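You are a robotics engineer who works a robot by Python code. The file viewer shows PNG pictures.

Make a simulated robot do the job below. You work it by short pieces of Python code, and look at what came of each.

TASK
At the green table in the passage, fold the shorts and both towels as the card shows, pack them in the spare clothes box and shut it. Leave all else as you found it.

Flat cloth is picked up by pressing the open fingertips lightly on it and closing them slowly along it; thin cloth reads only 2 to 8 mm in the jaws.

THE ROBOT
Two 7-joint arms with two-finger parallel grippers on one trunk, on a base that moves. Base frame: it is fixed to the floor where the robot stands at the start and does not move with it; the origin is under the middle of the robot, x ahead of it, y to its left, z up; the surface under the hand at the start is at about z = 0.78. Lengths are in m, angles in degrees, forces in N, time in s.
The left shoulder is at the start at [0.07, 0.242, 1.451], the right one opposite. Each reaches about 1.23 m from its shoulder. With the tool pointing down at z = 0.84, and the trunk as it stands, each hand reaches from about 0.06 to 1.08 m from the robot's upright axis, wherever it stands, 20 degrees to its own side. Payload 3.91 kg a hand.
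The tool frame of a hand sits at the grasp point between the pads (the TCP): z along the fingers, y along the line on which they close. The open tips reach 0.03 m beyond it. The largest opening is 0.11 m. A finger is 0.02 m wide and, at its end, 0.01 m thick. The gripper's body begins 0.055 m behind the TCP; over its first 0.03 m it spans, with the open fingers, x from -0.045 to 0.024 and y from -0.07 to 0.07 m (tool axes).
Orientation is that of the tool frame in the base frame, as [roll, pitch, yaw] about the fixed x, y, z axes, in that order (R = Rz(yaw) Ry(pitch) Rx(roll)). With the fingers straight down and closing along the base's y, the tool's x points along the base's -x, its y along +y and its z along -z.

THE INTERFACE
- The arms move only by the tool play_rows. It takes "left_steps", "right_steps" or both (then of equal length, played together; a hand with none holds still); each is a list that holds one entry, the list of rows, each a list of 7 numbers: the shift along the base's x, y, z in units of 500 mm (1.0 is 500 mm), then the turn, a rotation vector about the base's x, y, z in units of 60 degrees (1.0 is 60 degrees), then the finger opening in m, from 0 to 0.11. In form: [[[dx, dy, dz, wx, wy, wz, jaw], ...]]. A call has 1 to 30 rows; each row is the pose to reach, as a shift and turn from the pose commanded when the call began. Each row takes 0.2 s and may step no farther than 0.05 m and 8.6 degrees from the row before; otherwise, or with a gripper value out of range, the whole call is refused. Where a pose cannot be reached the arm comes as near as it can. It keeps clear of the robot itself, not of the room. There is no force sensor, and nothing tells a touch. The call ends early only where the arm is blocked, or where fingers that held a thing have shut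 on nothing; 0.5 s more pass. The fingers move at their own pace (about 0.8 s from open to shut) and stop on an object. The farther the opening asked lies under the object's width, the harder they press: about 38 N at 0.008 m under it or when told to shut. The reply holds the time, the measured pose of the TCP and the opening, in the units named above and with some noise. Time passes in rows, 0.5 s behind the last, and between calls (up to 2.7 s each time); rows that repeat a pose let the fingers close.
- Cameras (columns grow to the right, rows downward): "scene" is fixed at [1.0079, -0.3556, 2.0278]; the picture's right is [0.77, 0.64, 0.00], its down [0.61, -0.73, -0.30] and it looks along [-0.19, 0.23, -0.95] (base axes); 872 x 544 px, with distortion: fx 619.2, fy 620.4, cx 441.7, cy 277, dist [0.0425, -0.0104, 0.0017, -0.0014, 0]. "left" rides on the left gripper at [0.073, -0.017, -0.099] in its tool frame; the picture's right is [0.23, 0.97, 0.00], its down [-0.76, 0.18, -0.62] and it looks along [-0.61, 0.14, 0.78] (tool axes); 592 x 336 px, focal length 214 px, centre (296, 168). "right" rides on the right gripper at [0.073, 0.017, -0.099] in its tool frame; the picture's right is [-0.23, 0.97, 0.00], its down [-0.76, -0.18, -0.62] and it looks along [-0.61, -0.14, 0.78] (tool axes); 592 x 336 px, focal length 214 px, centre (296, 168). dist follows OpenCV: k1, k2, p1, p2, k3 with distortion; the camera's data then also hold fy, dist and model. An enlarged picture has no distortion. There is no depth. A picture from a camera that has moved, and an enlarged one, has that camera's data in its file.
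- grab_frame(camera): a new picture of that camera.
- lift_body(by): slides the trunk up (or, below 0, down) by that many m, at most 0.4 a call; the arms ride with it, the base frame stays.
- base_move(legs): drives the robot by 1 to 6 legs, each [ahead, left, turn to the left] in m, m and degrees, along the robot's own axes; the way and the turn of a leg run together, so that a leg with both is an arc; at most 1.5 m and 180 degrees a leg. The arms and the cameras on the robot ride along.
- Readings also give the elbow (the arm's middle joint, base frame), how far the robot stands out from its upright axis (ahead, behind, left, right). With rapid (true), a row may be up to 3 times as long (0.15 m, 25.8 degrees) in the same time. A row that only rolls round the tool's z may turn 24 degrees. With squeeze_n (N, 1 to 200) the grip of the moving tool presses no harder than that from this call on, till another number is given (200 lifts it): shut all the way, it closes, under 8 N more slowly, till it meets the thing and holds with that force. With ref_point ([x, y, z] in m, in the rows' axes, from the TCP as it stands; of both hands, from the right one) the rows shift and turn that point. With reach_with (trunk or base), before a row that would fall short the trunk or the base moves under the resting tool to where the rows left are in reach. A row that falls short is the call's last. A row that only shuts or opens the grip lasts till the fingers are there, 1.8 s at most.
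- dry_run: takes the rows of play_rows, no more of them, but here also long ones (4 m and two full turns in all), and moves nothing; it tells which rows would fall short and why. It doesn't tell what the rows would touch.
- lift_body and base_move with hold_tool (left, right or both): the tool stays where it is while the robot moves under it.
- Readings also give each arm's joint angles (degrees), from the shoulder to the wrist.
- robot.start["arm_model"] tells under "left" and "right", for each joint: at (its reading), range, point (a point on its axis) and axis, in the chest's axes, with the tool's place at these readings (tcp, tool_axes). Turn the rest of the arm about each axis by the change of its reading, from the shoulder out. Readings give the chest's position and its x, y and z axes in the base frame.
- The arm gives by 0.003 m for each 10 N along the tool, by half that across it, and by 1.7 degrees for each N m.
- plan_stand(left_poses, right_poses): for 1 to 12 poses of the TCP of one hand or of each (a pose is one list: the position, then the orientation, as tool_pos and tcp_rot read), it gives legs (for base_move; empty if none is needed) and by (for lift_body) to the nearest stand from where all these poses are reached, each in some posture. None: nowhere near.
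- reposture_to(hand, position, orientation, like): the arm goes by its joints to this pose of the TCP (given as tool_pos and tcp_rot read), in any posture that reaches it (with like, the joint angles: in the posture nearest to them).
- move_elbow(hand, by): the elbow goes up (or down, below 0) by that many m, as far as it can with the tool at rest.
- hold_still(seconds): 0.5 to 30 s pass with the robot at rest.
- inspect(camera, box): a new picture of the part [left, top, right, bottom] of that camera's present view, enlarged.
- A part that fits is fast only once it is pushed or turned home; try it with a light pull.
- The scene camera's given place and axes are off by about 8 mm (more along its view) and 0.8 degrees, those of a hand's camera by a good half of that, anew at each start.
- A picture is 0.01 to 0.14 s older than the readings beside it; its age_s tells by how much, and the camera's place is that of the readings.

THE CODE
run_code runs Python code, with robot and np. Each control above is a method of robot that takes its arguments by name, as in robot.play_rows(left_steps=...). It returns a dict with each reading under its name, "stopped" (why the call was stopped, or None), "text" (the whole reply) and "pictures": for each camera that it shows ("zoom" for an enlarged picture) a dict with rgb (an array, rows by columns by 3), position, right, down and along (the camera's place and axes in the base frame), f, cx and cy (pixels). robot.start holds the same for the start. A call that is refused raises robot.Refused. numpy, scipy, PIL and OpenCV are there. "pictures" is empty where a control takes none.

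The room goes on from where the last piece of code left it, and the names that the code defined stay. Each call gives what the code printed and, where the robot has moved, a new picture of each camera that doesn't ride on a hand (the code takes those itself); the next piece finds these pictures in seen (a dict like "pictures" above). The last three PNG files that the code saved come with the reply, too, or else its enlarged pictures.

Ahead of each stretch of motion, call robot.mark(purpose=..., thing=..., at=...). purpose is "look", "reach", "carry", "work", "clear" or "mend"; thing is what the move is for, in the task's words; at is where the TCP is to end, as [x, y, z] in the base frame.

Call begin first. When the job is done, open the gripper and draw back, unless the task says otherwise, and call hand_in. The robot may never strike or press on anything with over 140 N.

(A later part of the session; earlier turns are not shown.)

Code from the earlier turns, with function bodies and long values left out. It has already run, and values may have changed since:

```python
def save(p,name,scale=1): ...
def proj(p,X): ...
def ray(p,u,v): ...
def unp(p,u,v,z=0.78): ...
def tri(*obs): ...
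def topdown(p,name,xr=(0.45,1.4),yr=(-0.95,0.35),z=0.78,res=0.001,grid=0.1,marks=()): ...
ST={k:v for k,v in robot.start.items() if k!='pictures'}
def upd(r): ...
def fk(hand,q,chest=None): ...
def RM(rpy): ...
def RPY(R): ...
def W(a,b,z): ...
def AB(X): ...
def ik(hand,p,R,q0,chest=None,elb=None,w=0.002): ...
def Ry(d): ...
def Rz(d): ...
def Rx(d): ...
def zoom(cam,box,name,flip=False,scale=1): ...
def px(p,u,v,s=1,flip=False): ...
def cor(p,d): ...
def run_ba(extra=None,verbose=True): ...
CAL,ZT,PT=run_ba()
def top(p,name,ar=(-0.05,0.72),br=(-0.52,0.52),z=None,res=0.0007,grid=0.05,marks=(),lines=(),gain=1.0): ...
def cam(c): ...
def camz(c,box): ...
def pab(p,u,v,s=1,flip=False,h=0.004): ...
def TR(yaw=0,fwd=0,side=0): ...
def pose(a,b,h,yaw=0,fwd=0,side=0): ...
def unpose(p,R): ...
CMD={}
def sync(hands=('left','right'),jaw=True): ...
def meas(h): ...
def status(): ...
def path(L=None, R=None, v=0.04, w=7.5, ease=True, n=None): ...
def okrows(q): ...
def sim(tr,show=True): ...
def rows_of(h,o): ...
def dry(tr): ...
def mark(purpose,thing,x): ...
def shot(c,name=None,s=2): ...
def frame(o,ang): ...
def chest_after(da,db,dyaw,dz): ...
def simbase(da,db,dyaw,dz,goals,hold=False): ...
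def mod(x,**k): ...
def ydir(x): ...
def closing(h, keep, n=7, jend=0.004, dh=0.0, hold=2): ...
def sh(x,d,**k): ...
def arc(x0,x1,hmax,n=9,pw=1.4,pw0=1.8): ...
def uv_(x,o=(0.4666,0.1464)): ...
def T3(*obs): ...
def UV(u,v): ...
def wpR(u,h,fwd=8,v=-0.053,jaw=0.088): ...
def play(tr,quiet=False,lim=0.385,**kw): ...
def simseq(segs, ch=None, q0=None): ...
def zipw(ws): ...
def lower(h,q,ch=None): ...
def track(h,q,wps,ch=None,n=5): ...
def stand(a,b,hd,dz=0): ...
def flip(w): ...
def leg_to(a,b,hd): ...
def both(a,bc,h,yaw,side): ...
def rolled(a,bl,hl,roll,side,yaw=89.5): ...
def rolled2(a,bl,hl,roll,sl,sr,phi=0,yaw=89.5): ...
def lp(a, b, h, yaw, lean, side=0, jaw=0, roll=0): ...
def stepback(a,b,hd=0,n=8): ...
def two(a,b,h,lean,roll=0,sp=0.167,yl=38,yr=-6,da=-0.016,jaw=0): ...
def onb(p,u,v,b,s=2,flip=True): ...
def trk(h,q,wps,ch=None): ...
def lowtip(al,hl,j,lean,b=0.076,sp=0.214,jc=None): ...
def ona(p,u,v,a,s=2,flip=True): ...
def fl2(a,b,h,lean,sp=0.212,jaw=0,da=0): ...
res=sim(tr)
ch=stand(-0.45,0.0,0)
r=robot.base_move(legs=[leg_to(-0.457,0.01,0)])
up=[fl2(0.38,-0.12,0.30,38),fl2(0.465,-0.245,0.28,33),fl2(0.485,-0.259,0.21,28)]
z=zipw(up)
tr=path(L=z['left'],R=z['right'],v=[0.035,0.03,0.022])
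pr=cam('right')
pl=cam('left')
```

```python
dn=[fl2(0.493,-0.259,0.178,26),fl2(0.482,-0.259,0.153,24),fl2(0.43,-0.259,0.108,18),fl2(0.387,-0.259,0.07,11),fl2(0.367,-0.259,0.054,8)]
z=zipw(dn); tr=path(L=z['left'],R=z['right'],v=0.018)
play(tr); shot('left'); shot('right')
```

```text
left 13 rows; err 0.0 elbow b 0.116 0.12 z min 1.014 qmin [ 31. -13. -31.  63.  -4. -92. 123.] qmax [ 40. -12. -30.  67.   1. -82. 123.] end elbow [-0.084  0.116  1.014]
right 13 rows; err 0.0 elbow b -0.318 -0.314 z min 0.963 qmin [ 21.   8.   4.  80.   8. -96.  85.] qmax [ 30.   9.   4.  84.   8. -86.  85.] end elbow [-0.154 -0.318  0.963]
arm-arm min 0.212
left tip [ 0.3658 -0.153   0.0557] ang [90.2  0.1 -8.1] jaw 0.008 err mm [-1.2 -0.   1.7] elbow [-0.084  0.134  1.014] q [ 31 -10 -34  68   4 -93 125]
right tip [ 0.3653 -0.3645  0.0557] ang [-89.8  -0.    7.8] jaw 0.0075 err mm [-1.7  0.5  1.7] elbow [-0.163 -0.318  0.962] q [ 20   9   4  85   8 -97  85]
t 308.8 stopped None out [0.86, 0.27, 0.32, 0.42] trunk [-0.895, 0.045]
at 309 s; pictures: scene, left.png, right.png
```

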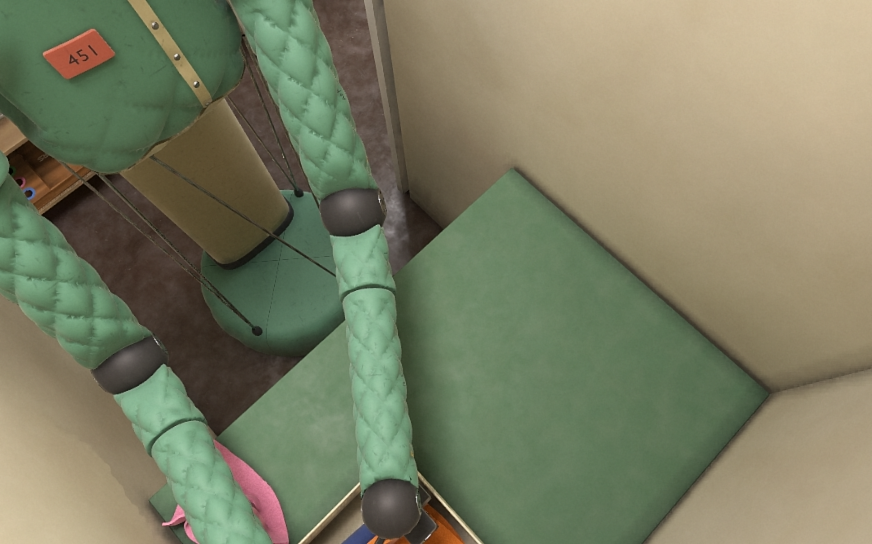

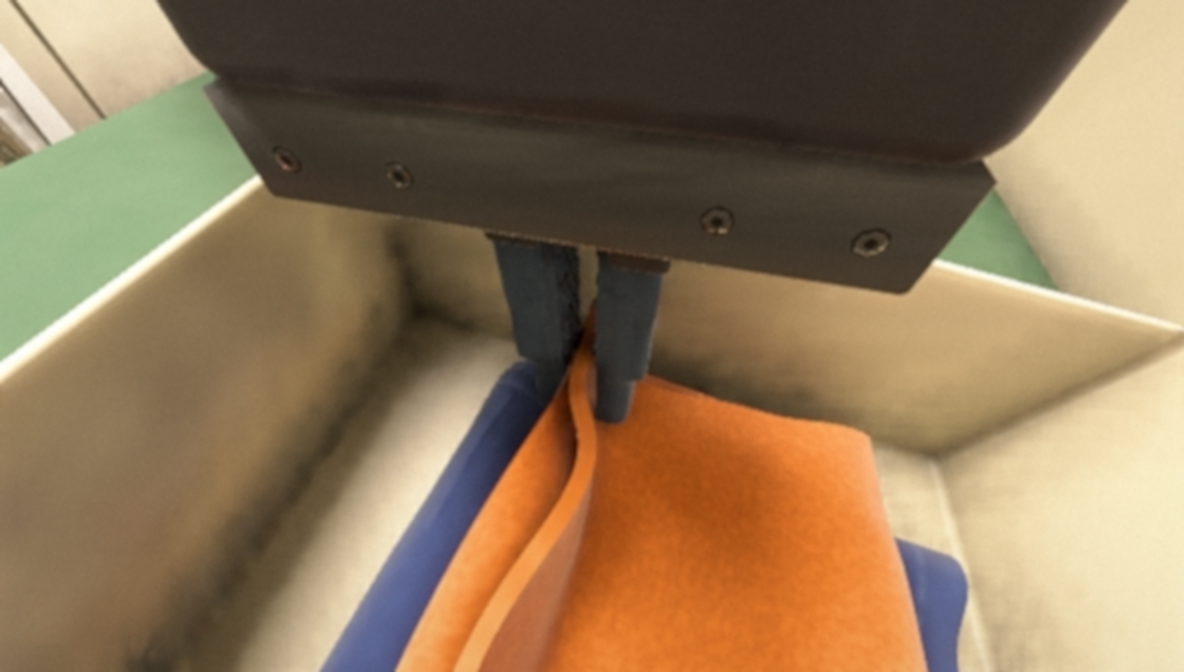

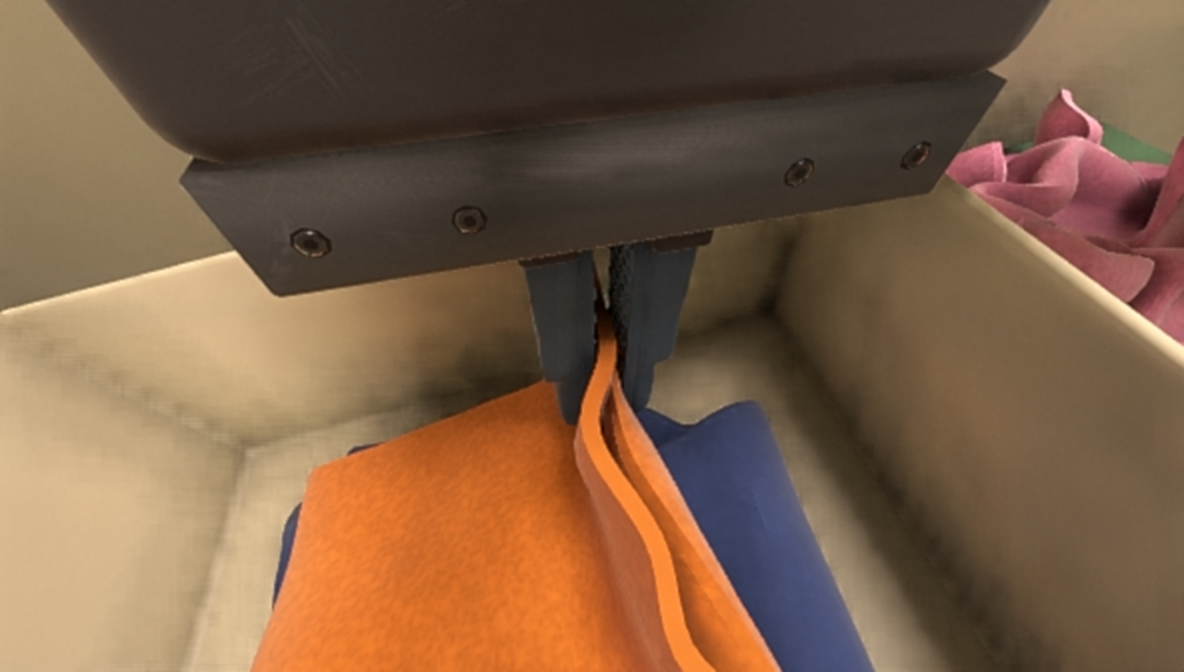

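```python
w=[fl2(0.360,-0.259,0.054,7,jaw=0.035),fl2(0.350,-0.259,0.056,6,jaw=0.068),fl2(0.348,-0.259,0.064,6,jaw=0.075),fl2(0.348,-0.259,0.095,8,jaw=0.075),fl2(0.345,-0.259,0.13,11,jaw=0.07),fl2(0.335,-0.259,0.16,14,jaw=0.065)]
z=zipw(w); tr={h:np.array(z[h]) for h in z}
mark('clear','orange towel',w[-1][0])
play(tr); shot('left'); shot('right'); Pl=cam('left'); Pr=cam('right')
```

```text
left 6 rows; err 0.0 elbow b 0.13 0.144 z min 1.002 qmin [  30.  -11.  -35.   67.    2. -101.  125.] qmax [ 31.  -9. -33.  83.   5. -93. 127.] end elbow [-0.092  0.144  1.002]
right 6 rows; err 0.0 elbow b -0.324 -0.319 z min 0.955 qmin [  18.    9.    4.   83.    8. -104.   85.] qmax [ 21.   9.   5.  98.   9. -98.  86.] end elbow [-0.176 -0.324  0.955]
arm-arm min 0.212
left tip [ 0.3322 -0.1527  0.1622] ang [ 90.2  -0.  -13.9] jaw 0.0648 err mm [-2.8  0.3  2.2] elbow [-0.099  0.147  1.   ] q [  29   -9  -36   85    2 -102  127]
right tip [ 0.3325 -0.3649  0.1622] ang [-89.7  -0.1  13.8] jaw 0.0649 err mm [-2.5  0.1  2.2] elbow [-0.183 -0.325  0.955] q [  18   10    5  100    9 -104   86]
t 311.3 stopped None out [0.83, 0.27, 0.32, 0.42] trunk [-0.895, 0.045]
at 311 s; pictures: scene, left.png, right.png
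```

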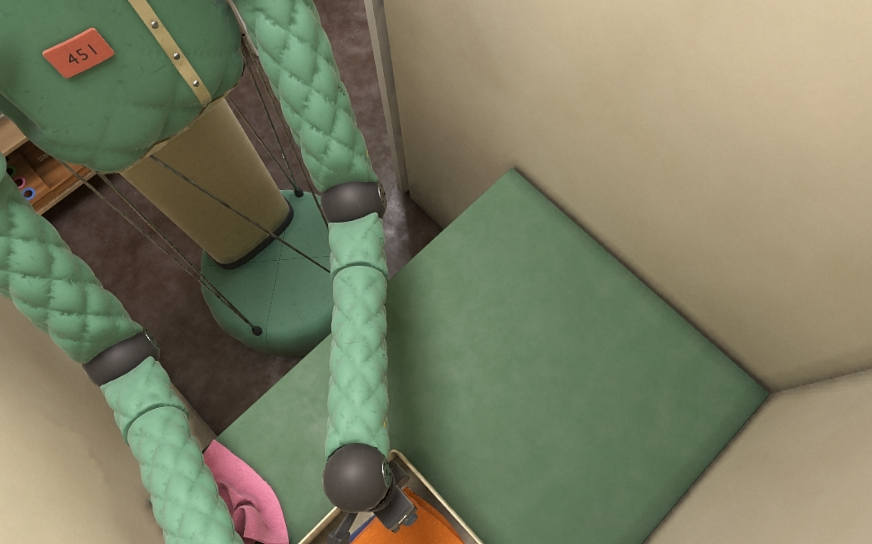

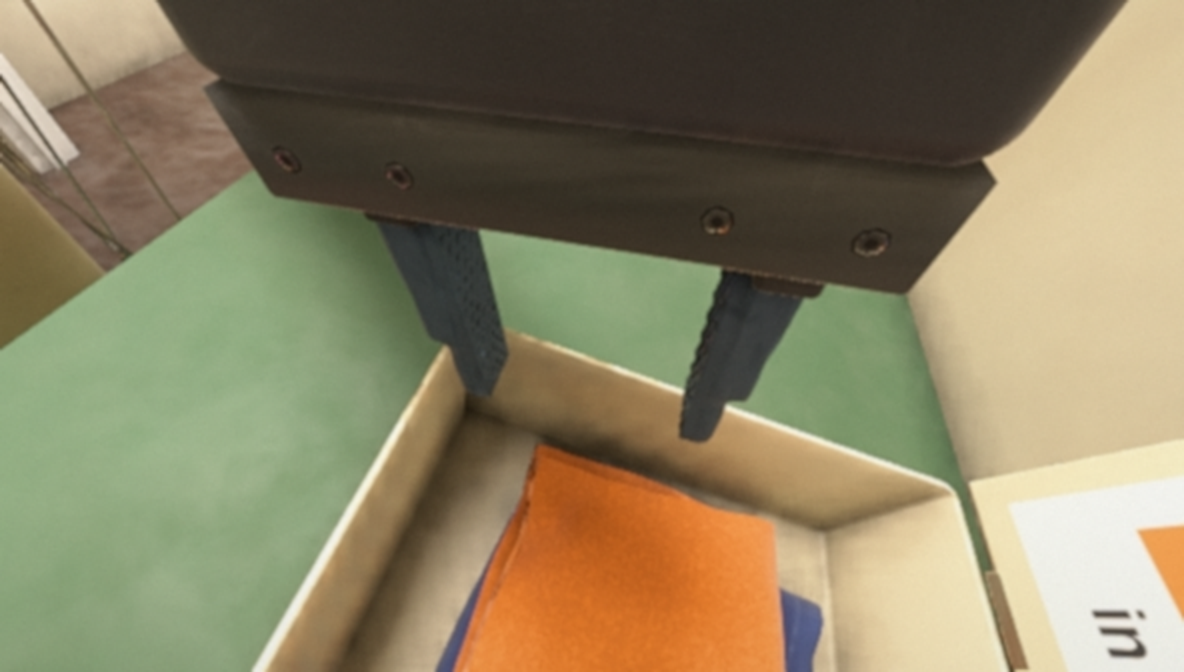

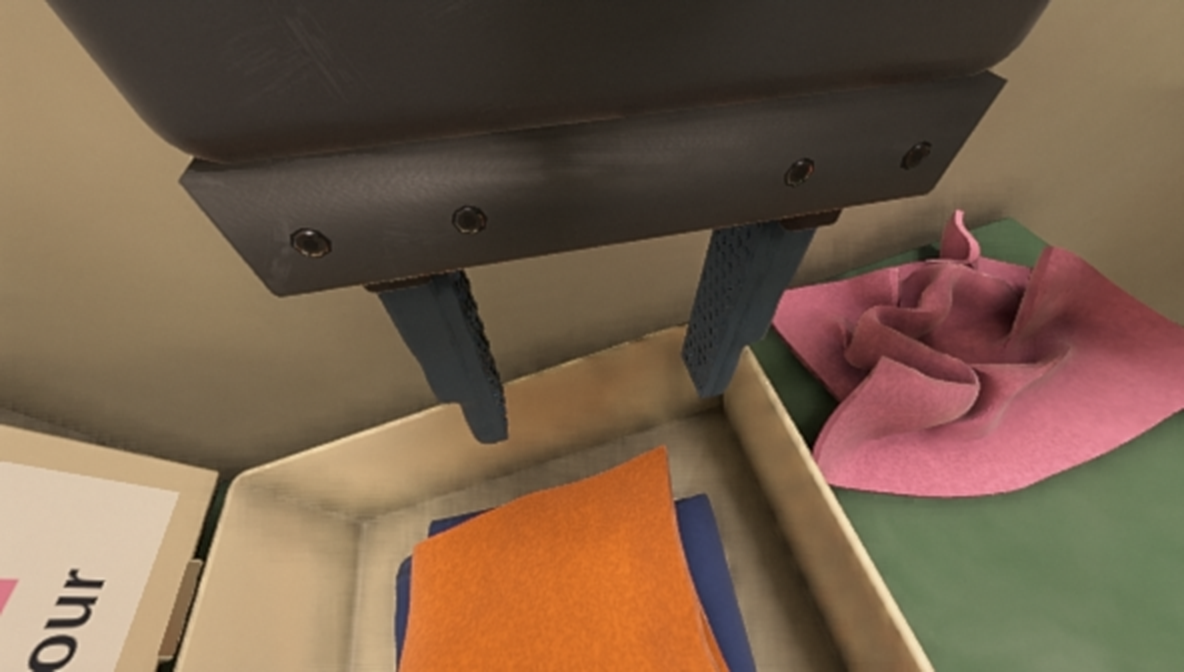

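```python
Zp=cor(zoom('right',[0,60,230,240],'zr.png',True,2),CAL['right'])
top(Zp,'tr.png',(-0.02,0.28),(-0.52,-0.28),ZT+0.004,res=0.0003,grid=0.02)
print([np.round(pab(Pl,u,v,2,True,0.04)[:2],3) for u,v in ((538,445),(772,521))],[np.round(pab(Pr,u,v,2,True,0.035)[:2],3) for u,v in ((665,447),(415,545))])
zs=camz('scene',[140,420,320,544]); top(zs,'top.png',(-0.02,0.28),(-0.52,-0.28),ZT+0.004,res=0.0003,grid=0.02)
```

```text
[array([ 0.325, -0.126]), array([ 0.48 , -0.125])] [array([ 0.314, -0.386]), array([ 0.479, -0.376])]
at 311 s; pictures: zr.png, tr.png, top.png
```

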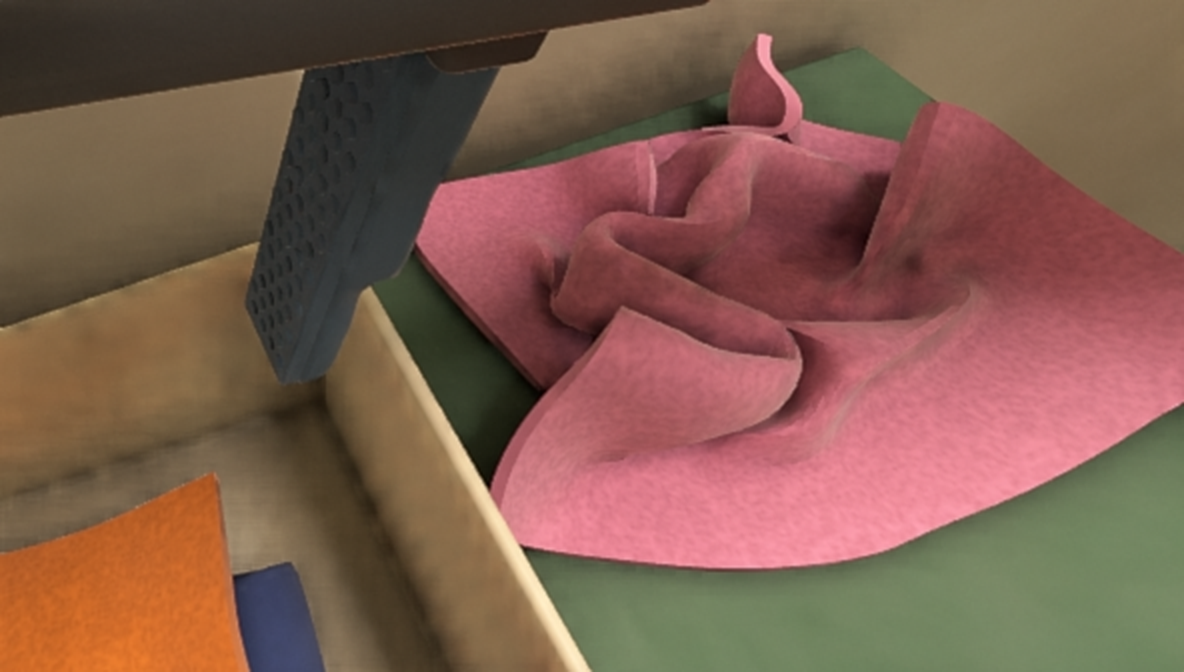

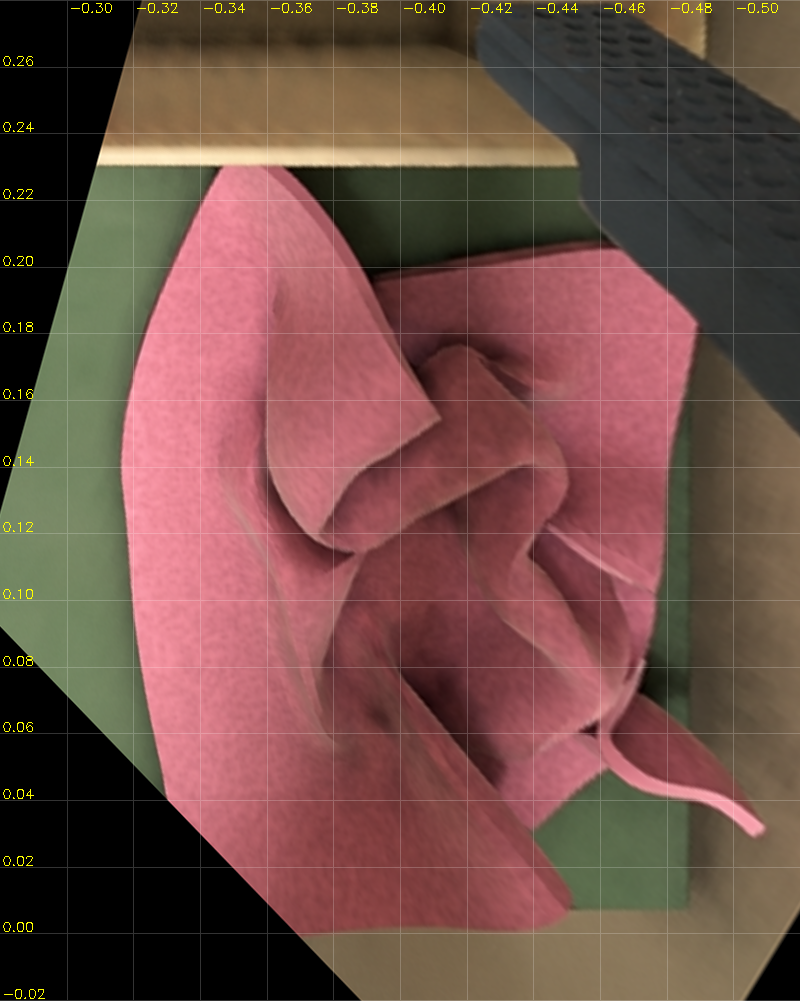

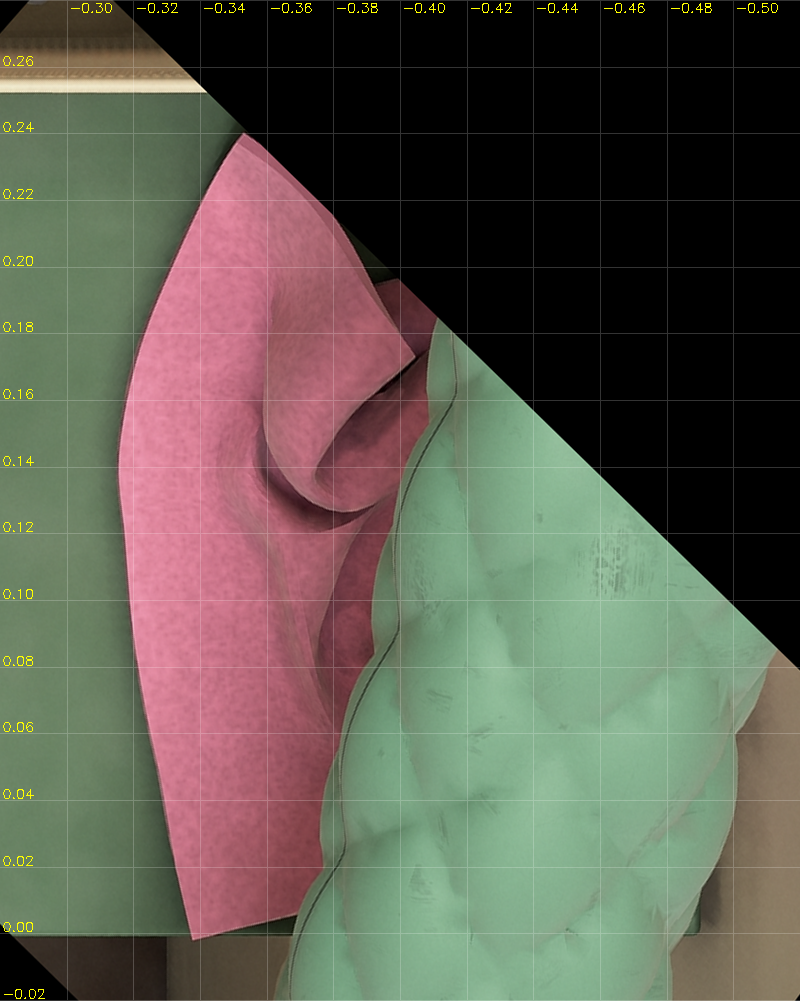

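```python
gL=[0.1995,-0.3475,0.002,72,-4,0,0.048]; gR=[0.031,-0.3435,0.002,-79,0,0,0.048]
def pk(b,h,aR=0.03,sp=0.135,fl=-15,fr=0,ll=0,lr=12,jaw=0,dh=0,db=0):
    return (lp(aR+sp,b+db/2,h+dh/2,90,ll,jaw=jaw,roll=fl),lp(aR,b-db/2,h-dh/2,-90,lr,jaw=jaw,roll=fr))
qq={h:np.array(ST[h+'_joint angles'],float) for h in ('left','right')}
for ab in ((-0.452,0.011),(-0.53,0.0),(-0.57,-0.01),(-0.60,-0.02)):
    ch=stand(*ab,0); print(ab)
    seq=[(mod(gL,h=0.15,a=0.19),lp(0.05,-0.34,0.14,-80,14)),(gL,gR),pk(-0.3,0.12,aR=0.04,ll=10,lr=14),pk(-0.13,0.28,ll=22,lr=30),pk(-0.23,0.12,ll=8,lr=14),pk(-0.13,0.04,ll=0,lr=4)]
    for h in qq: print('  ',h,trk(h,qq[h],zipw(seq)[h],ch)[1],track(h,qq[h],zipw(seq)[h],ch)[1])
```

```text
(-0.452, 0.011)
   left (-0.13 0.03 q2 -22 q5 8 q6 -107 q7 122) (-0.14 0.03 q2 -21 q5 7 q6 -90 q7 120) (-0.22 0.08 q2 -16 q5 2 q6 -94 q7 134) (-0.22 0.17 q2 -7 q5 1 q6 -107 q7 131) (-0.24 0.12 q2 -12 q5 5 q6 -98 q7 131) (-0.25 0.18 q2 -5 q5 14 q6 -98 q7 124) eb[0.03 0.18] q2min -22 q4[59 118] q6min -107 q7[120 134] err 0.000
   right (-0.46 -0.33 q2 10 q5 13 q6 -105 q7 80) (-0.46 -0.34 q2 11 q5 12 q6 -103 q7 79) (-0.47 -0.28 q2 5 q5 7 q6 -103 q7 88) (-0.12 -0.61 q2 49 q5 24 q6 -99 q7 172) (-0.21 -0.69 q2 61 q5 33 q6 -78 q7 164) (-0.15 -0.60 q2 46 q5 38 q6 -83 q7 164) eb[-0.69 -0.23] q2min -0 q4[107 144] q6min -107 q7[79 172] err 0.018
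(-0.53, 0.0)
   left (-0.16 0.01 q2 -22 q5 10 q6 -102 q7 118) (-0.16 0.01 q2 -23 q5 10 q6 -85 q7 116) (-0.24 0.06 q2 -17 q5 5 q6 -91 q7 132) (-0.24 0.16 q2 -7 q5 5 q6 -104 q7 129) (-0.25 0.11 q2 -12 q5 8 q6 -96 q7 129) (-0.27 0.17 q2 -6 q5 16 q6 -96 q7 122) eb[0.01 0.17] q2min -23 q4[47 110] q6min -104 q7[116 132] err 0.000
   right (-0.45 -0.34 q2 10 q5 12 q6 -106 q7 81) (-0.46 -0.34 q2 11 q5 11 q6 -104 q7 80) (-0.47 -0.29 q2 5 q5 6 q6 -104 q7 89) (-0.44 -0.20 q2 -3 q5 -11 q6 -107 q7 98) (-0.48 -0.26 q2 1 q5 1 q6 -104 q7 93) (-0.46 -0.20 q2 -4 q5 -6 q6 -105 q7 98) eb[-0.34 -0.20] q2min -4 q4[105 138] q6min -107 q7[80 98] err 0.000
(-0.57, -0.01)
   left (-0.17 0.00 q2 -23 q5 11 q6 -100 q7 116) (-0.16 -0.00 q2 -23 q5 15 q6 -81 q7 115) (-0.24 0.07 q2 -15 q5 10 q6 -89 q7 133) (-0.24 0.18 q2 -4 q5 10 q6 -102 q7 131) (-0.25 0.12 q2 -10 q5 13 q6 -94 q7 130) (-0.26 0.18 q2 -4 q5 21 q6 -94 q7 122) eb[-0.00 0.18] q2min -23 q4[39 106] q6min -102 q7[114 133] err 0.000
   right (-0.46 -0.35 q2 10 q5 11 q6 -106 q7 82) (-0.46 -0.35 q2 10 q5 10 q6 -104 q7 80) (-0.47 -0.30 q2 5 q5 5 q6 -104 q7 90) (-0.44 -0.21 q2 -4 q5 -11 q6 -107 q7 98) (-0.48 -0.26 q2 1 q5 0 q6 -104 q7 94) (-0.46 -0.21 q2 -4 q5 -5 q6 -105 q7 98) eb[-0.35 -0.21] q2min -4 q4[104 134] q6min -107 q7[80 98] err 0.000
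(-0.6, -0.02)
   left (-0.18 -0.01 q2 -23 q5 12 q6 -98 q7 114) (-0.16 -0.01 q2 -23 q5 22 q6 -78 q7 114) (-0.23 0.09 q2 -12 q5 16 q6 -87 q7 135) (-0.23 0.21 q2 1 q5 16 q6 -100 q7 135) (-0.24 0.14 q2 -7 q5 19 q6 -91 q7 132) (-0.26 0.19 q2 -1 q5 26 q6 -92 q7 125) eb[-0.01 0.21] q2min -23 q4[31 103] q6min -101 q7[113 135] err 0.000
   right (-0.46 -0.35 q2 10 q5 10 q6 -105 q7 82) (-0.46 -0.35 q2 10 q5 10 q6 -104 q7 81) (-0.47 -0.30 q2 4 q5 5 q6 -104 q7 91) (-0.44 -0.21 q2 -4 q5 -10 q6 -107 q7 99) (-0.48 -0.27 q2 1 q5 -0 q6 -104 q7 94) (-0.46 -0.21 q2 -5 q5 -5 q6 -105 q7 99) eb[-0.35 -0.21] q2min -5 q4[101 130] q6min -107 q7[81 99] err 0.000
at 311 s; pictures: none, as the robot has not moved
```

```python
mark('reach','pink towel',gR)
r=robot.base_move(legs=[leg_to(-0.567,0.008,0)]); upd(r); print(r['stopped']); sync(jaw=False); print(AB([*ST['robot x, y, heading'][:2],0]))
seq=[(lp(0.205,-0.175,0.15,88,12,jaw=0.055),lp(0.115,-0.355,0.135,-87,15,jaw=0.055)),
     (lp(0.197,-0.275,0.11,80,7,jaw=0.05),lp(0.045,-0.345,0.085,-82,11,jaw=0.05)),
     (mod(gL,h=0.06,a=0.192),lp(0.031,-0.3435,0.04,-79,4,jaw=0.048))]
z=zipw(seq); tr=path(L=z['left'],R=z['right'],v=0.03); dry(tr)
play(tr); shot('left'); shot('right')
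```

```text
None
[-0.56841179  0.0055499   0.        ]
every row is in reach
left 11 rows; err 0.0 elbow b 0.016 0.142 z min 1.002 qmin [  29.  -23.  -42.   46.    2. -101.  117.] qmax [ 40.  -9. -36.  83.  16. -88. 127.] end elbow [-0.16   0.016  1.097]
right 11 rows; err 0.0 elbow b -0.341 -0.327 z min 0.918 qmin [  -2.    9.    3.  101.   10. -104.   80.] qmax [  16.   11.    6.  114.   12. -102.   86.] end elbow [-0.47  -0.341  0.919]
arm-arm min 0.137
left tip [ 0.195  -0.3476  0.0573] ang [72.1 -4.   0.1] jaw 0.0486 err mm [ 3.  -0.1 -2.7] elbow [-0.075  0.085  1.155] q [ 54 -14 -76  48  52 -79 132]
right tip [ 0.0344 -0.3447  0.0372] ang [-79.    0.9   4.1] jaw 0.05 err mm [ 3.4 -1.2 -2.8] elbow [-0.475 -0.34   0.919] q [  -1   11    3  110   11 -104   80]
t 317.1 stopped None out [0.83, 0.27, 0.32, 0.44] trunk [-0.895, 0.045]
at 317 s; pictures: scene, left.png, right.png
```

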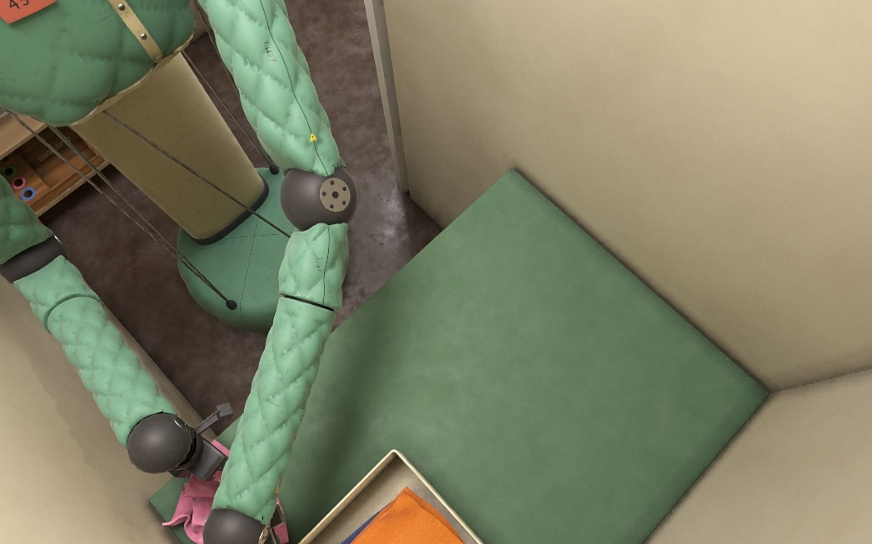

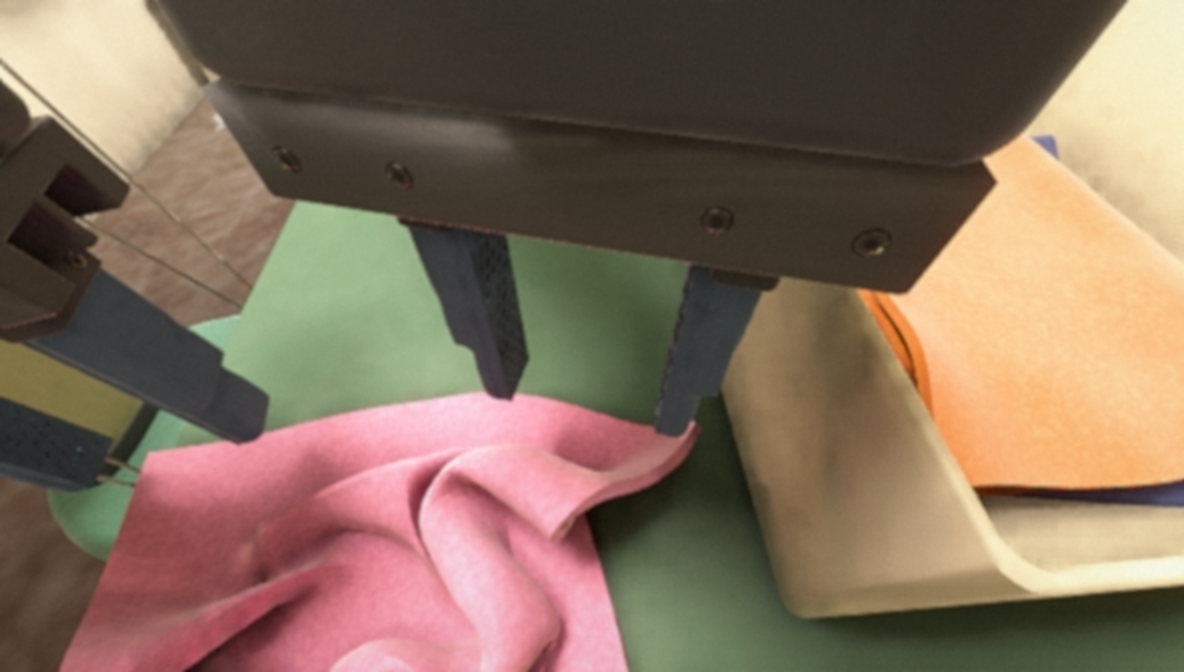

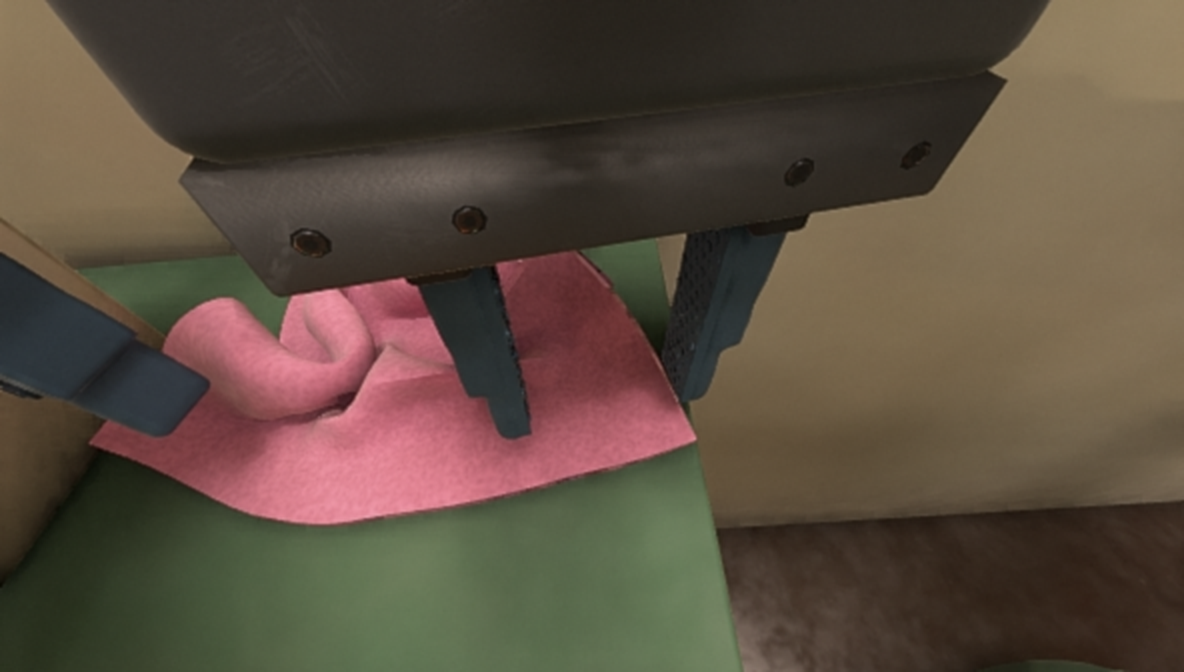

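```python
pr=cam('right'); pl=cam('left')
print('P2',T3((pl,694,424,2,True),(pr,91,441,2,True)))
print('P1',T3((pl,148,452,2,True),(pr,696,439,2,True)))
print('rim',[np.round(pab(pl,u,v,2,True,0.108)[:2],4) for u,v in ((860,310),(920,420),(975,530))],'foot',[np.round(pab(pl,u,v,2,True,0.0)[:2],4) for u,v in ((722,395),(785,600))])
top(pl,'tl.png',(0.1,0.28),(-0.46,-0.28),ZT+0.004,res=0.0002,grid=0.01)
top(pr,'tr.png',(-0.02,0.26),(-0.44,-0.28),ZT+0.004,res=0.0003,grid=0.01)
```

```text
P2 (array([ 0.2392, -0.3483,  0.0213]), array([1.3, 1.3]))
P1 (array([ 0.0002, -0.3355,  0.0107]), array([1., 1.]))
rim [array([ 0.2637, -0.3561]), array([ 0.2633, -0.3855]), array([ 0.2622, -0.4068])] foot [array([ 0.2633, -0.3245]), array([ 0.2649, -0.4118])]
at 317 s; pictures: tl.png, tr.png
```

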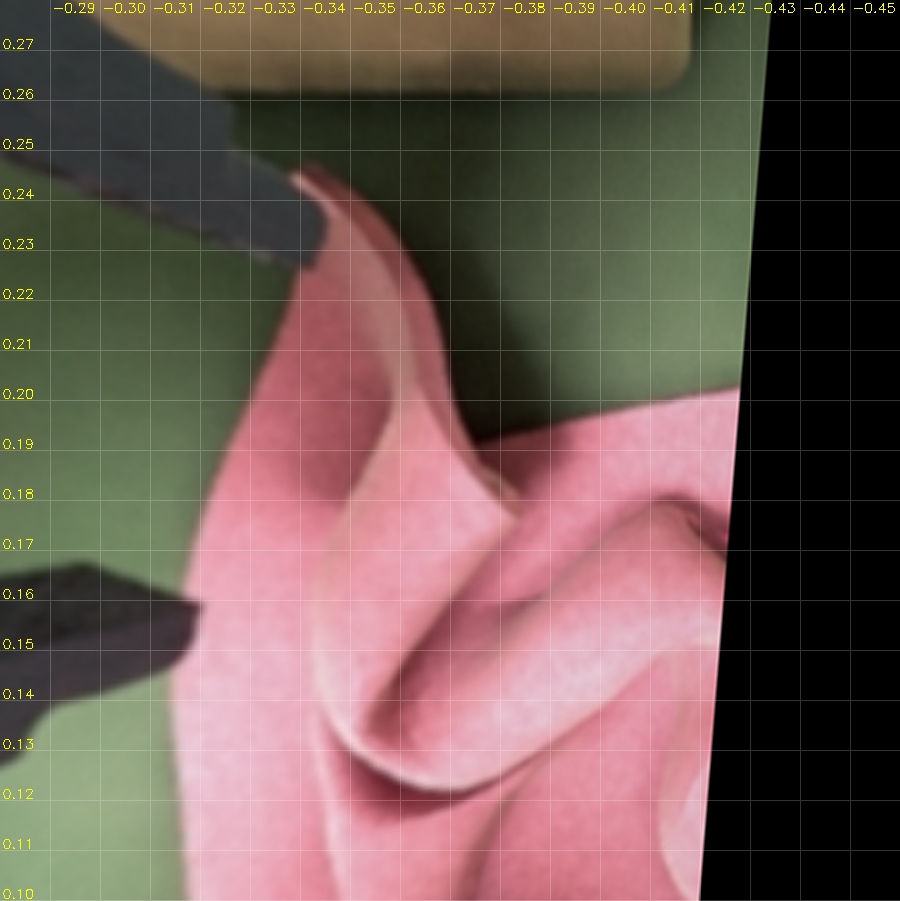

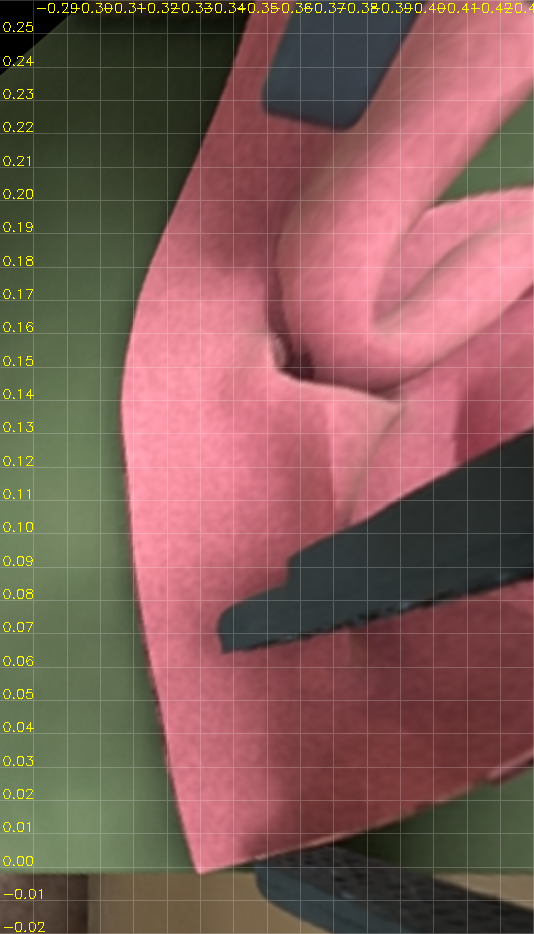

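```python
for h in CMD: CMD[h][:3]=meas(h)[:3]-np.array([-0.0002,-0.0008,0.001])
gL=[0.2170,-0.3648,0.0042,35,9,0,0.044]; gR=[0.036,-0.3422,0.0018,-79,0,0,0.048]
seq=[(mod(gL,h=0.052,a=0.212,b=-0.36,yaw=45,fwd=6),mod(gR,h=0.03,side=2)),(mod(gL,h=0.035),mod(gR,h=0.02,side=1)),(mod(gL,h=0.025),mod(gR,h=0.014))]
z=zipw(seq); tr=path(L=z['left'],R=z['right'],v=0.012); dry(tr)
play(tr); shot('left'); shot('right')
```

```text
left hand would fall short: row 5, 6, 7, 8 (row 5: the arm would meet the robot's body; short by 0.002 m and 3.0 degrees; the last pose is in reach with the trunk moved by -0.05 m; with reach_with the robot looks for a place from which the rows are in reach)
left 8 rows; err 0.0032 elbow b 0.003 0.066 z min 1.163 qmin [ 55. -23. -90.  31.  50. -79.  97.] qmax [ 58. -16. -77.  44.  54. -72. 128.] end elbow [-0.086  0.003  1.194]
right 8 rows; err 0.0 elbow b -0.341 -0.34 z min 0.919 qmin [  -1.   11.    2.  105.   11. -105.   79.] qmax [   0.   11.    3.  108.   12. -104.   80.] end elbow [-0.456 -0.34   0.919]
arm-arm min 0.113
Traceback (most recent call last):
  File "code145", line 5, in <module>
    play(tr); shot('left'); shot('right')
    ~~~~^^^^
  File "code53", line 11, in play
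    raise RuntimeError('not played: %s elbow %.3f risk %.3f err %.4f'%(h,eb.max(),risk.max(),max(x[1] for x in o)))
RuntimeError: not played: left elbow 0.066 risk 0.066 err 0.0032
at 317 s; pictures: scene
```

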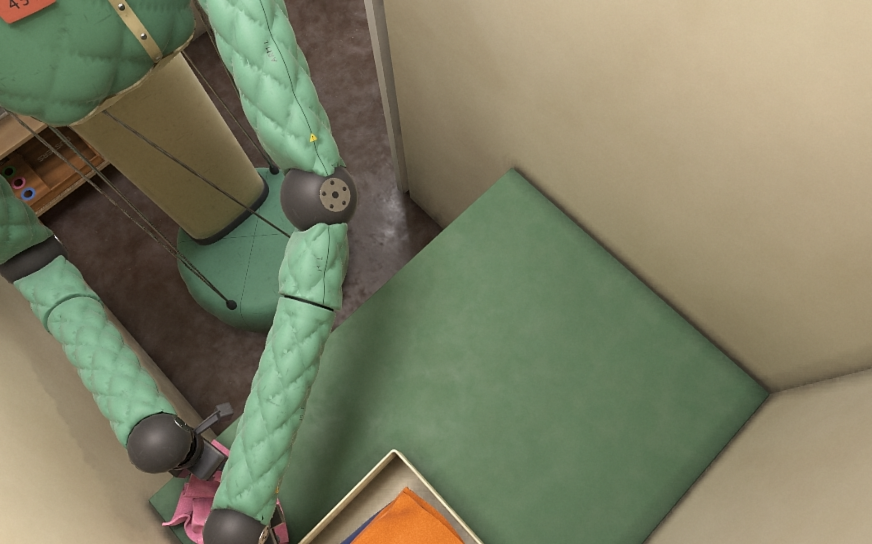

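```python
def dr_(L=None,R=None,v=0.015):
    tr=path(L=L,R=R,v=v); t=robot.dry_run(**{h+'_steps':rows_of(h,o[:30]) for h,o in tr.items()})['text']; return t[:210]
def closed(x,keep,j=0.004): return sh(mod(x,jaw=0),keep*ydir(x)*(x[6]-j)/2)
gRc=closed(gR,+1)
print('R only',dr_(R=[gR,gRc]))
for name,g in (('a',[0.2170,-0.3648,0.0055,35,3,-8,0.044]),('b',[0.2170,-0.3648,0.0055,35,0,-10,0.044]),('c',gL)):
    for rn,rp in (('upright',gRc),('back15',lp(*gRc[:3],-79,15)),('back25',lp(gRc[0],gRc[1],0.012,-79,25))):
        print(name,rn,dr_(L=[mod(g,h=0.05),g,closed(g,+1)],R=[mod(rp,h=0.03),rp,rp]))
```

```text
R only every row is in reach
a upright every row is in reach
a back15 every row is in reach
a back25 every row is in reach
b upright every row is in reach
b back15 every row is in reach
b back25 every row is in reach
c upright left hand would fall short: row 9, 10, 11, 12, 13, 14 (row 9: the arm would meet the robot's body; short by 0.008 m and 3.0 degrees; another posture of the arm reaches the last pose; with reach_with the robot l
c back15 left hand would fall short: row 9, 10, 11, 12, 13, 14 (row 9: the arm would meet the robot's body; short by 0.008 m and 3.0 degrees; another posture of the arm reaches the last pose; with reach_with the robot l
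c back25 left hand would fall short: row 9, 10, 11, 12, 13, 14 (row 9: the arm would meet the robot's body; short by 0.008 m and 3.0 degrees; another posture of the arm reaches the last pose; with reach_with the robot l
at 317 s; pictures: scene
```

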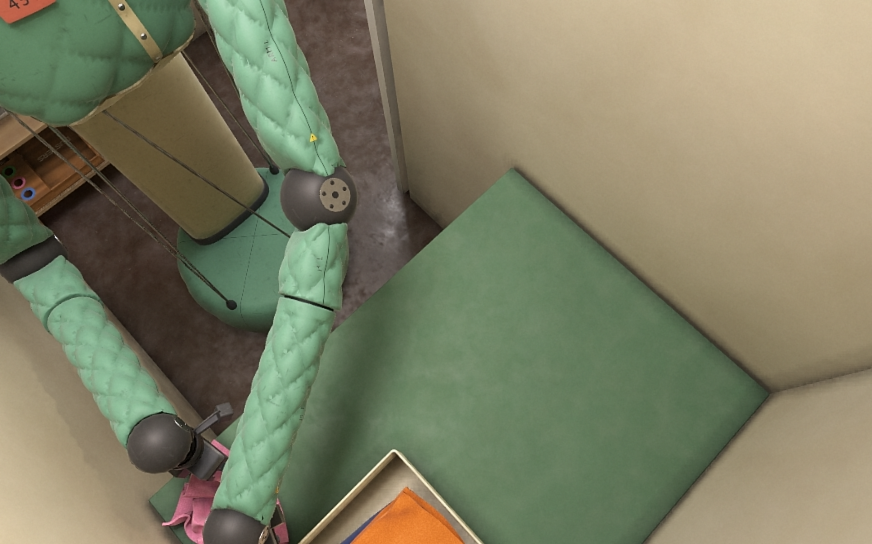

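```python
mark('reach','pink towel',gR)
play(path(R=[mod(gR,h=0.013,side=0.5),gR],v=[0.018,0.008]),quiet=True); status(); shot('right','r0.png')
play({'right':closing('right',+1,n=8)},quiet=True); status(); shot('right'); shot('left')
```

```text
left tip [ 0.1948 -0.347   0.0574] ang [72.1 -4.   0.1] jaw 0.0486 err mm [-0.3 -0.2  1.1] elbow [-0.075  0.084  1.156] q [ 54 -14 -76  48  52 -79 132]
right tip [ 0.0361 -0.3428  0.0046] ang [-79.   -0.1   0.1] jaw 0.0473 err mm [ 0.1 -0.6  2.8] elbow [-0.463 -0.336  0.919] q [   0   10    2  105   11 -104   79]
t 318.4 stopped None out [0.83, 0.27, 0.32, 0.44] trunk [-0.895, 0.045]
left tip [ 0.195  -0.3472  0.0575] ang [72.  -4.1  0.1] jaw 0.0486 err mm [-0.1 -0.4  1.2] elbow [-0.075  0.085  1.156] q [ 54 -14 -76  48  52 -79 132]
right tip [ 0.0576 -0.3385  0.0047] ang [-79.1  -0.   -0.3] jaw 0.0041 err mm [-0.  -0.5  2.9] elbow [-0.442 -0.332  0.92 ] q [   2   10    2  102   10 -104   80]
t 320.5 stopped None out [0.83, 0.27, 0.32, 0.44] trunk [-0.895, 0.045]
at 321 s; pictures: scene, r0.png, right.png, left.png
```

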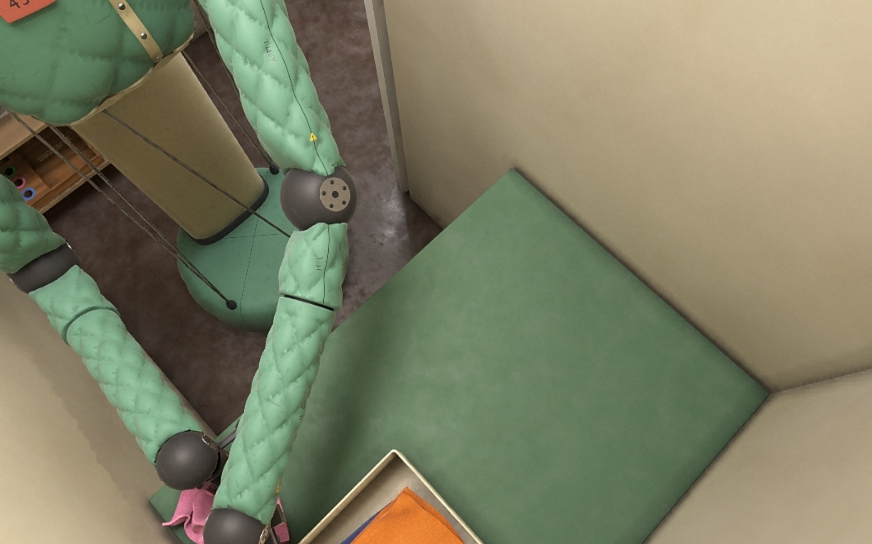

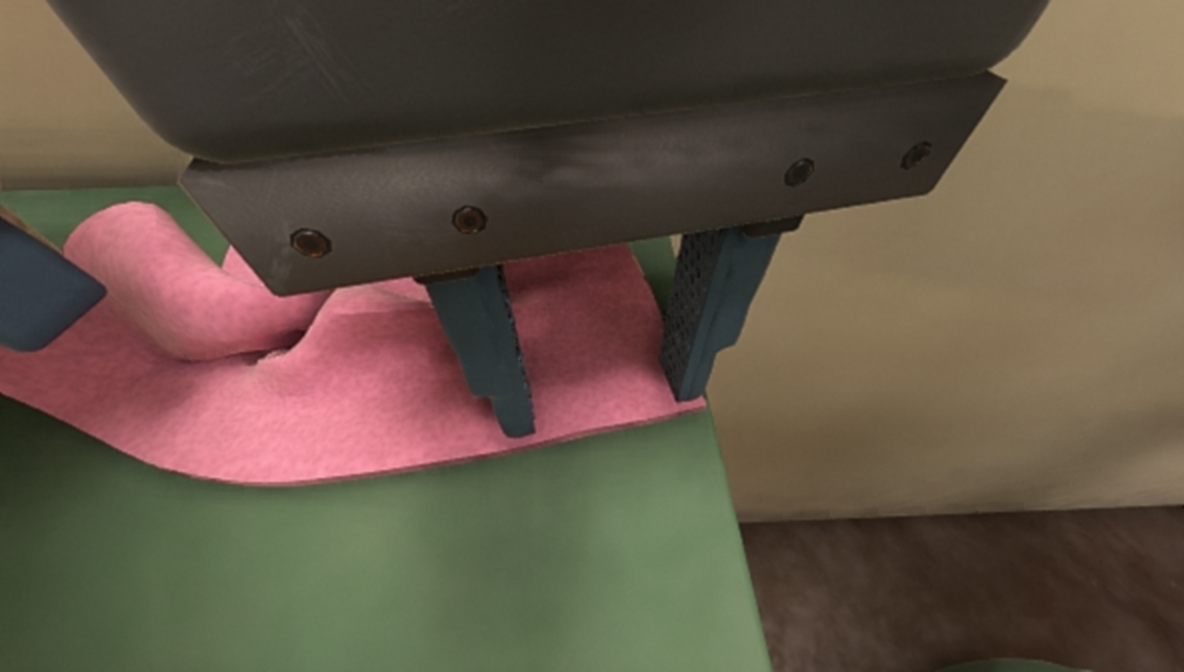

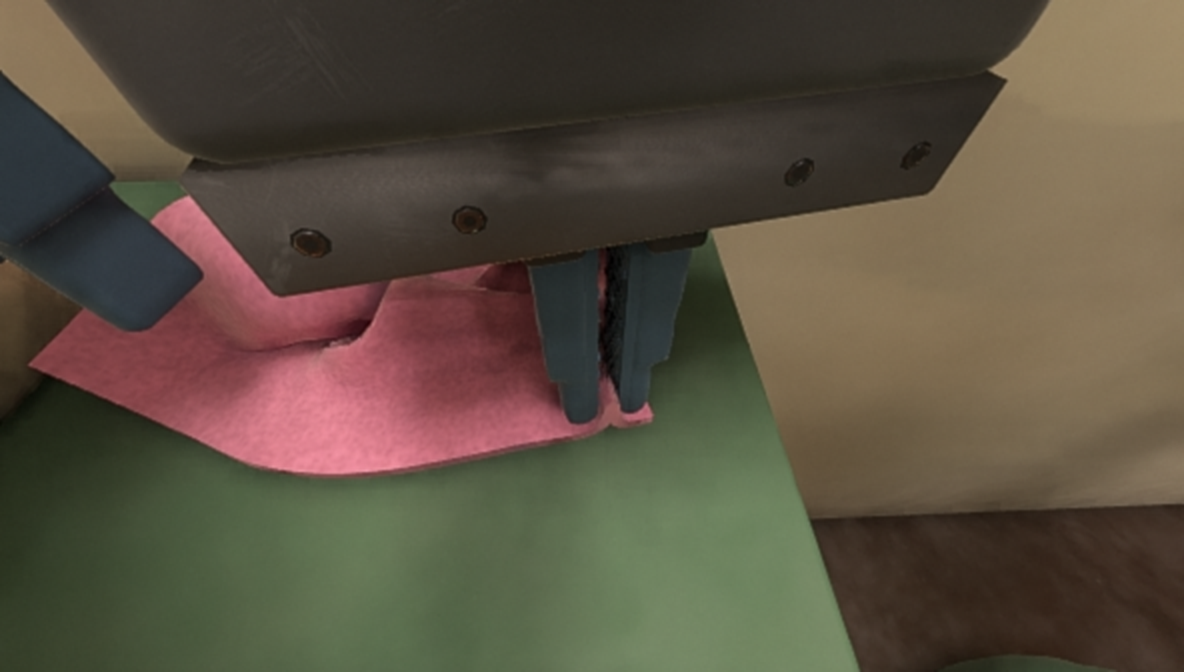

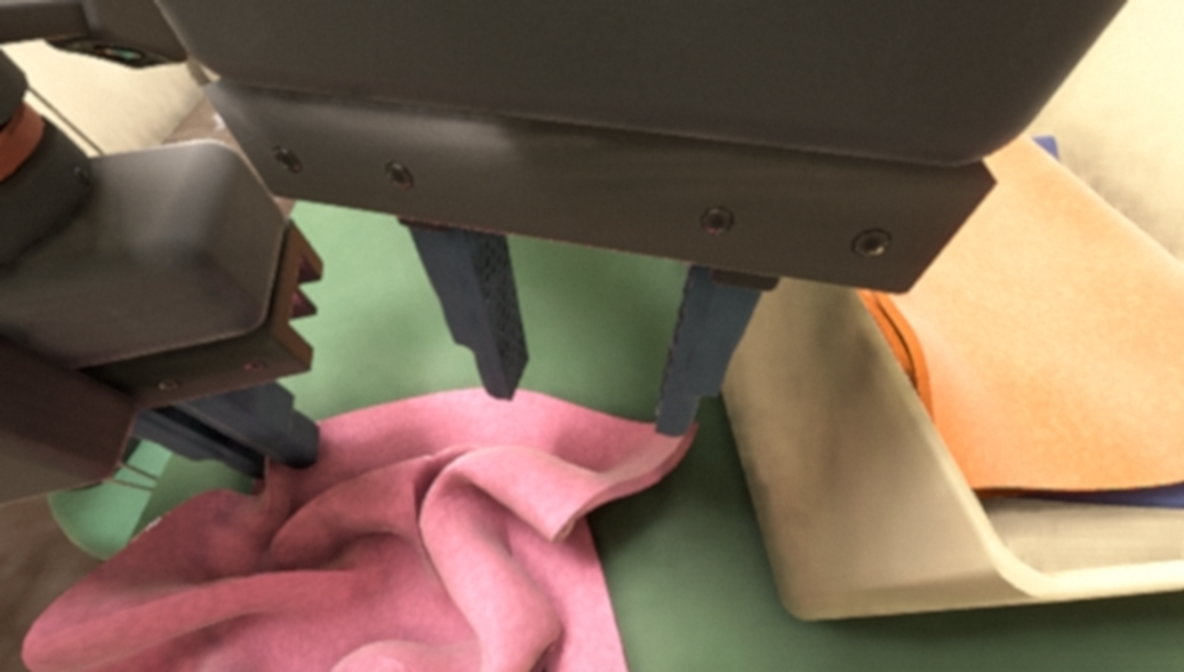

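```python
gL=[0.2170,-0.3648,0.0058,36,3,-8,0.044]
c=CMD['right']
seq=[(mod(gL,h=0.056,a=0.207,b=-0.357,yaw=52,fwd=0,side=-4),lp(c[0],c[1],0.011,-79,9)),(mod(gL,h=0.042),lp(c[0],c[1],0.014,-79,13)),(mod(gL,h=0.02),lp(c[0],c[1],0.014,-79,13))]
z=zipw(seq); tr=path(L=z['left'],R=z['right'],v=0.012); dry(tr)
mark('reach','pink towel',gL)
play(tr); shot('left'); shot('right')
```

```text
every row is in reach
left 9 rows; err 0.0 elbow b 0.047 0.07 z min 1.16 qmin [ 55. -18. -84.  39.  51. -78.  96.] qmax [ 56. -15. -77.  45.  53. -67. 128.] end elbow [-0.08   0.047  1.166]
right 9 rows; err 0.0 elbow b -0.333 -0.329 z min 0.916 qmin [  -3.   10.    2.  102.   10. -102.   79.] qmax [  2.  10.   3. 107.  10. -92.  79.] end elbow [-0.484 -0.329  0.916]
arm-arm min 0.142
left tip [ 0.2164 -0.3656  0.0209] ang [36.1  3.2 -8. ] jaw 0.0457 err mm [-0.6 -0.8  0.9] elbow [-0.079  0.06   1.164] q [ 55 -16 -84  42  50 -68  98]
right tip [ 0.057  -0.3381  0.015 ] ang [-79.4   2.4  12.4] jaw 0.0041 err mm [-0.6 -0.1  1. ] elbow [-0.49  -0.331  0.917] q [ -3  10   3 108  10 -92  80]
t 323.3 stopped None out [0.83, 0.27, 0.32, 0.44] trunk [-0.895, 0.045]
at 323 s; pictures: scene, left.png, right.png
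```

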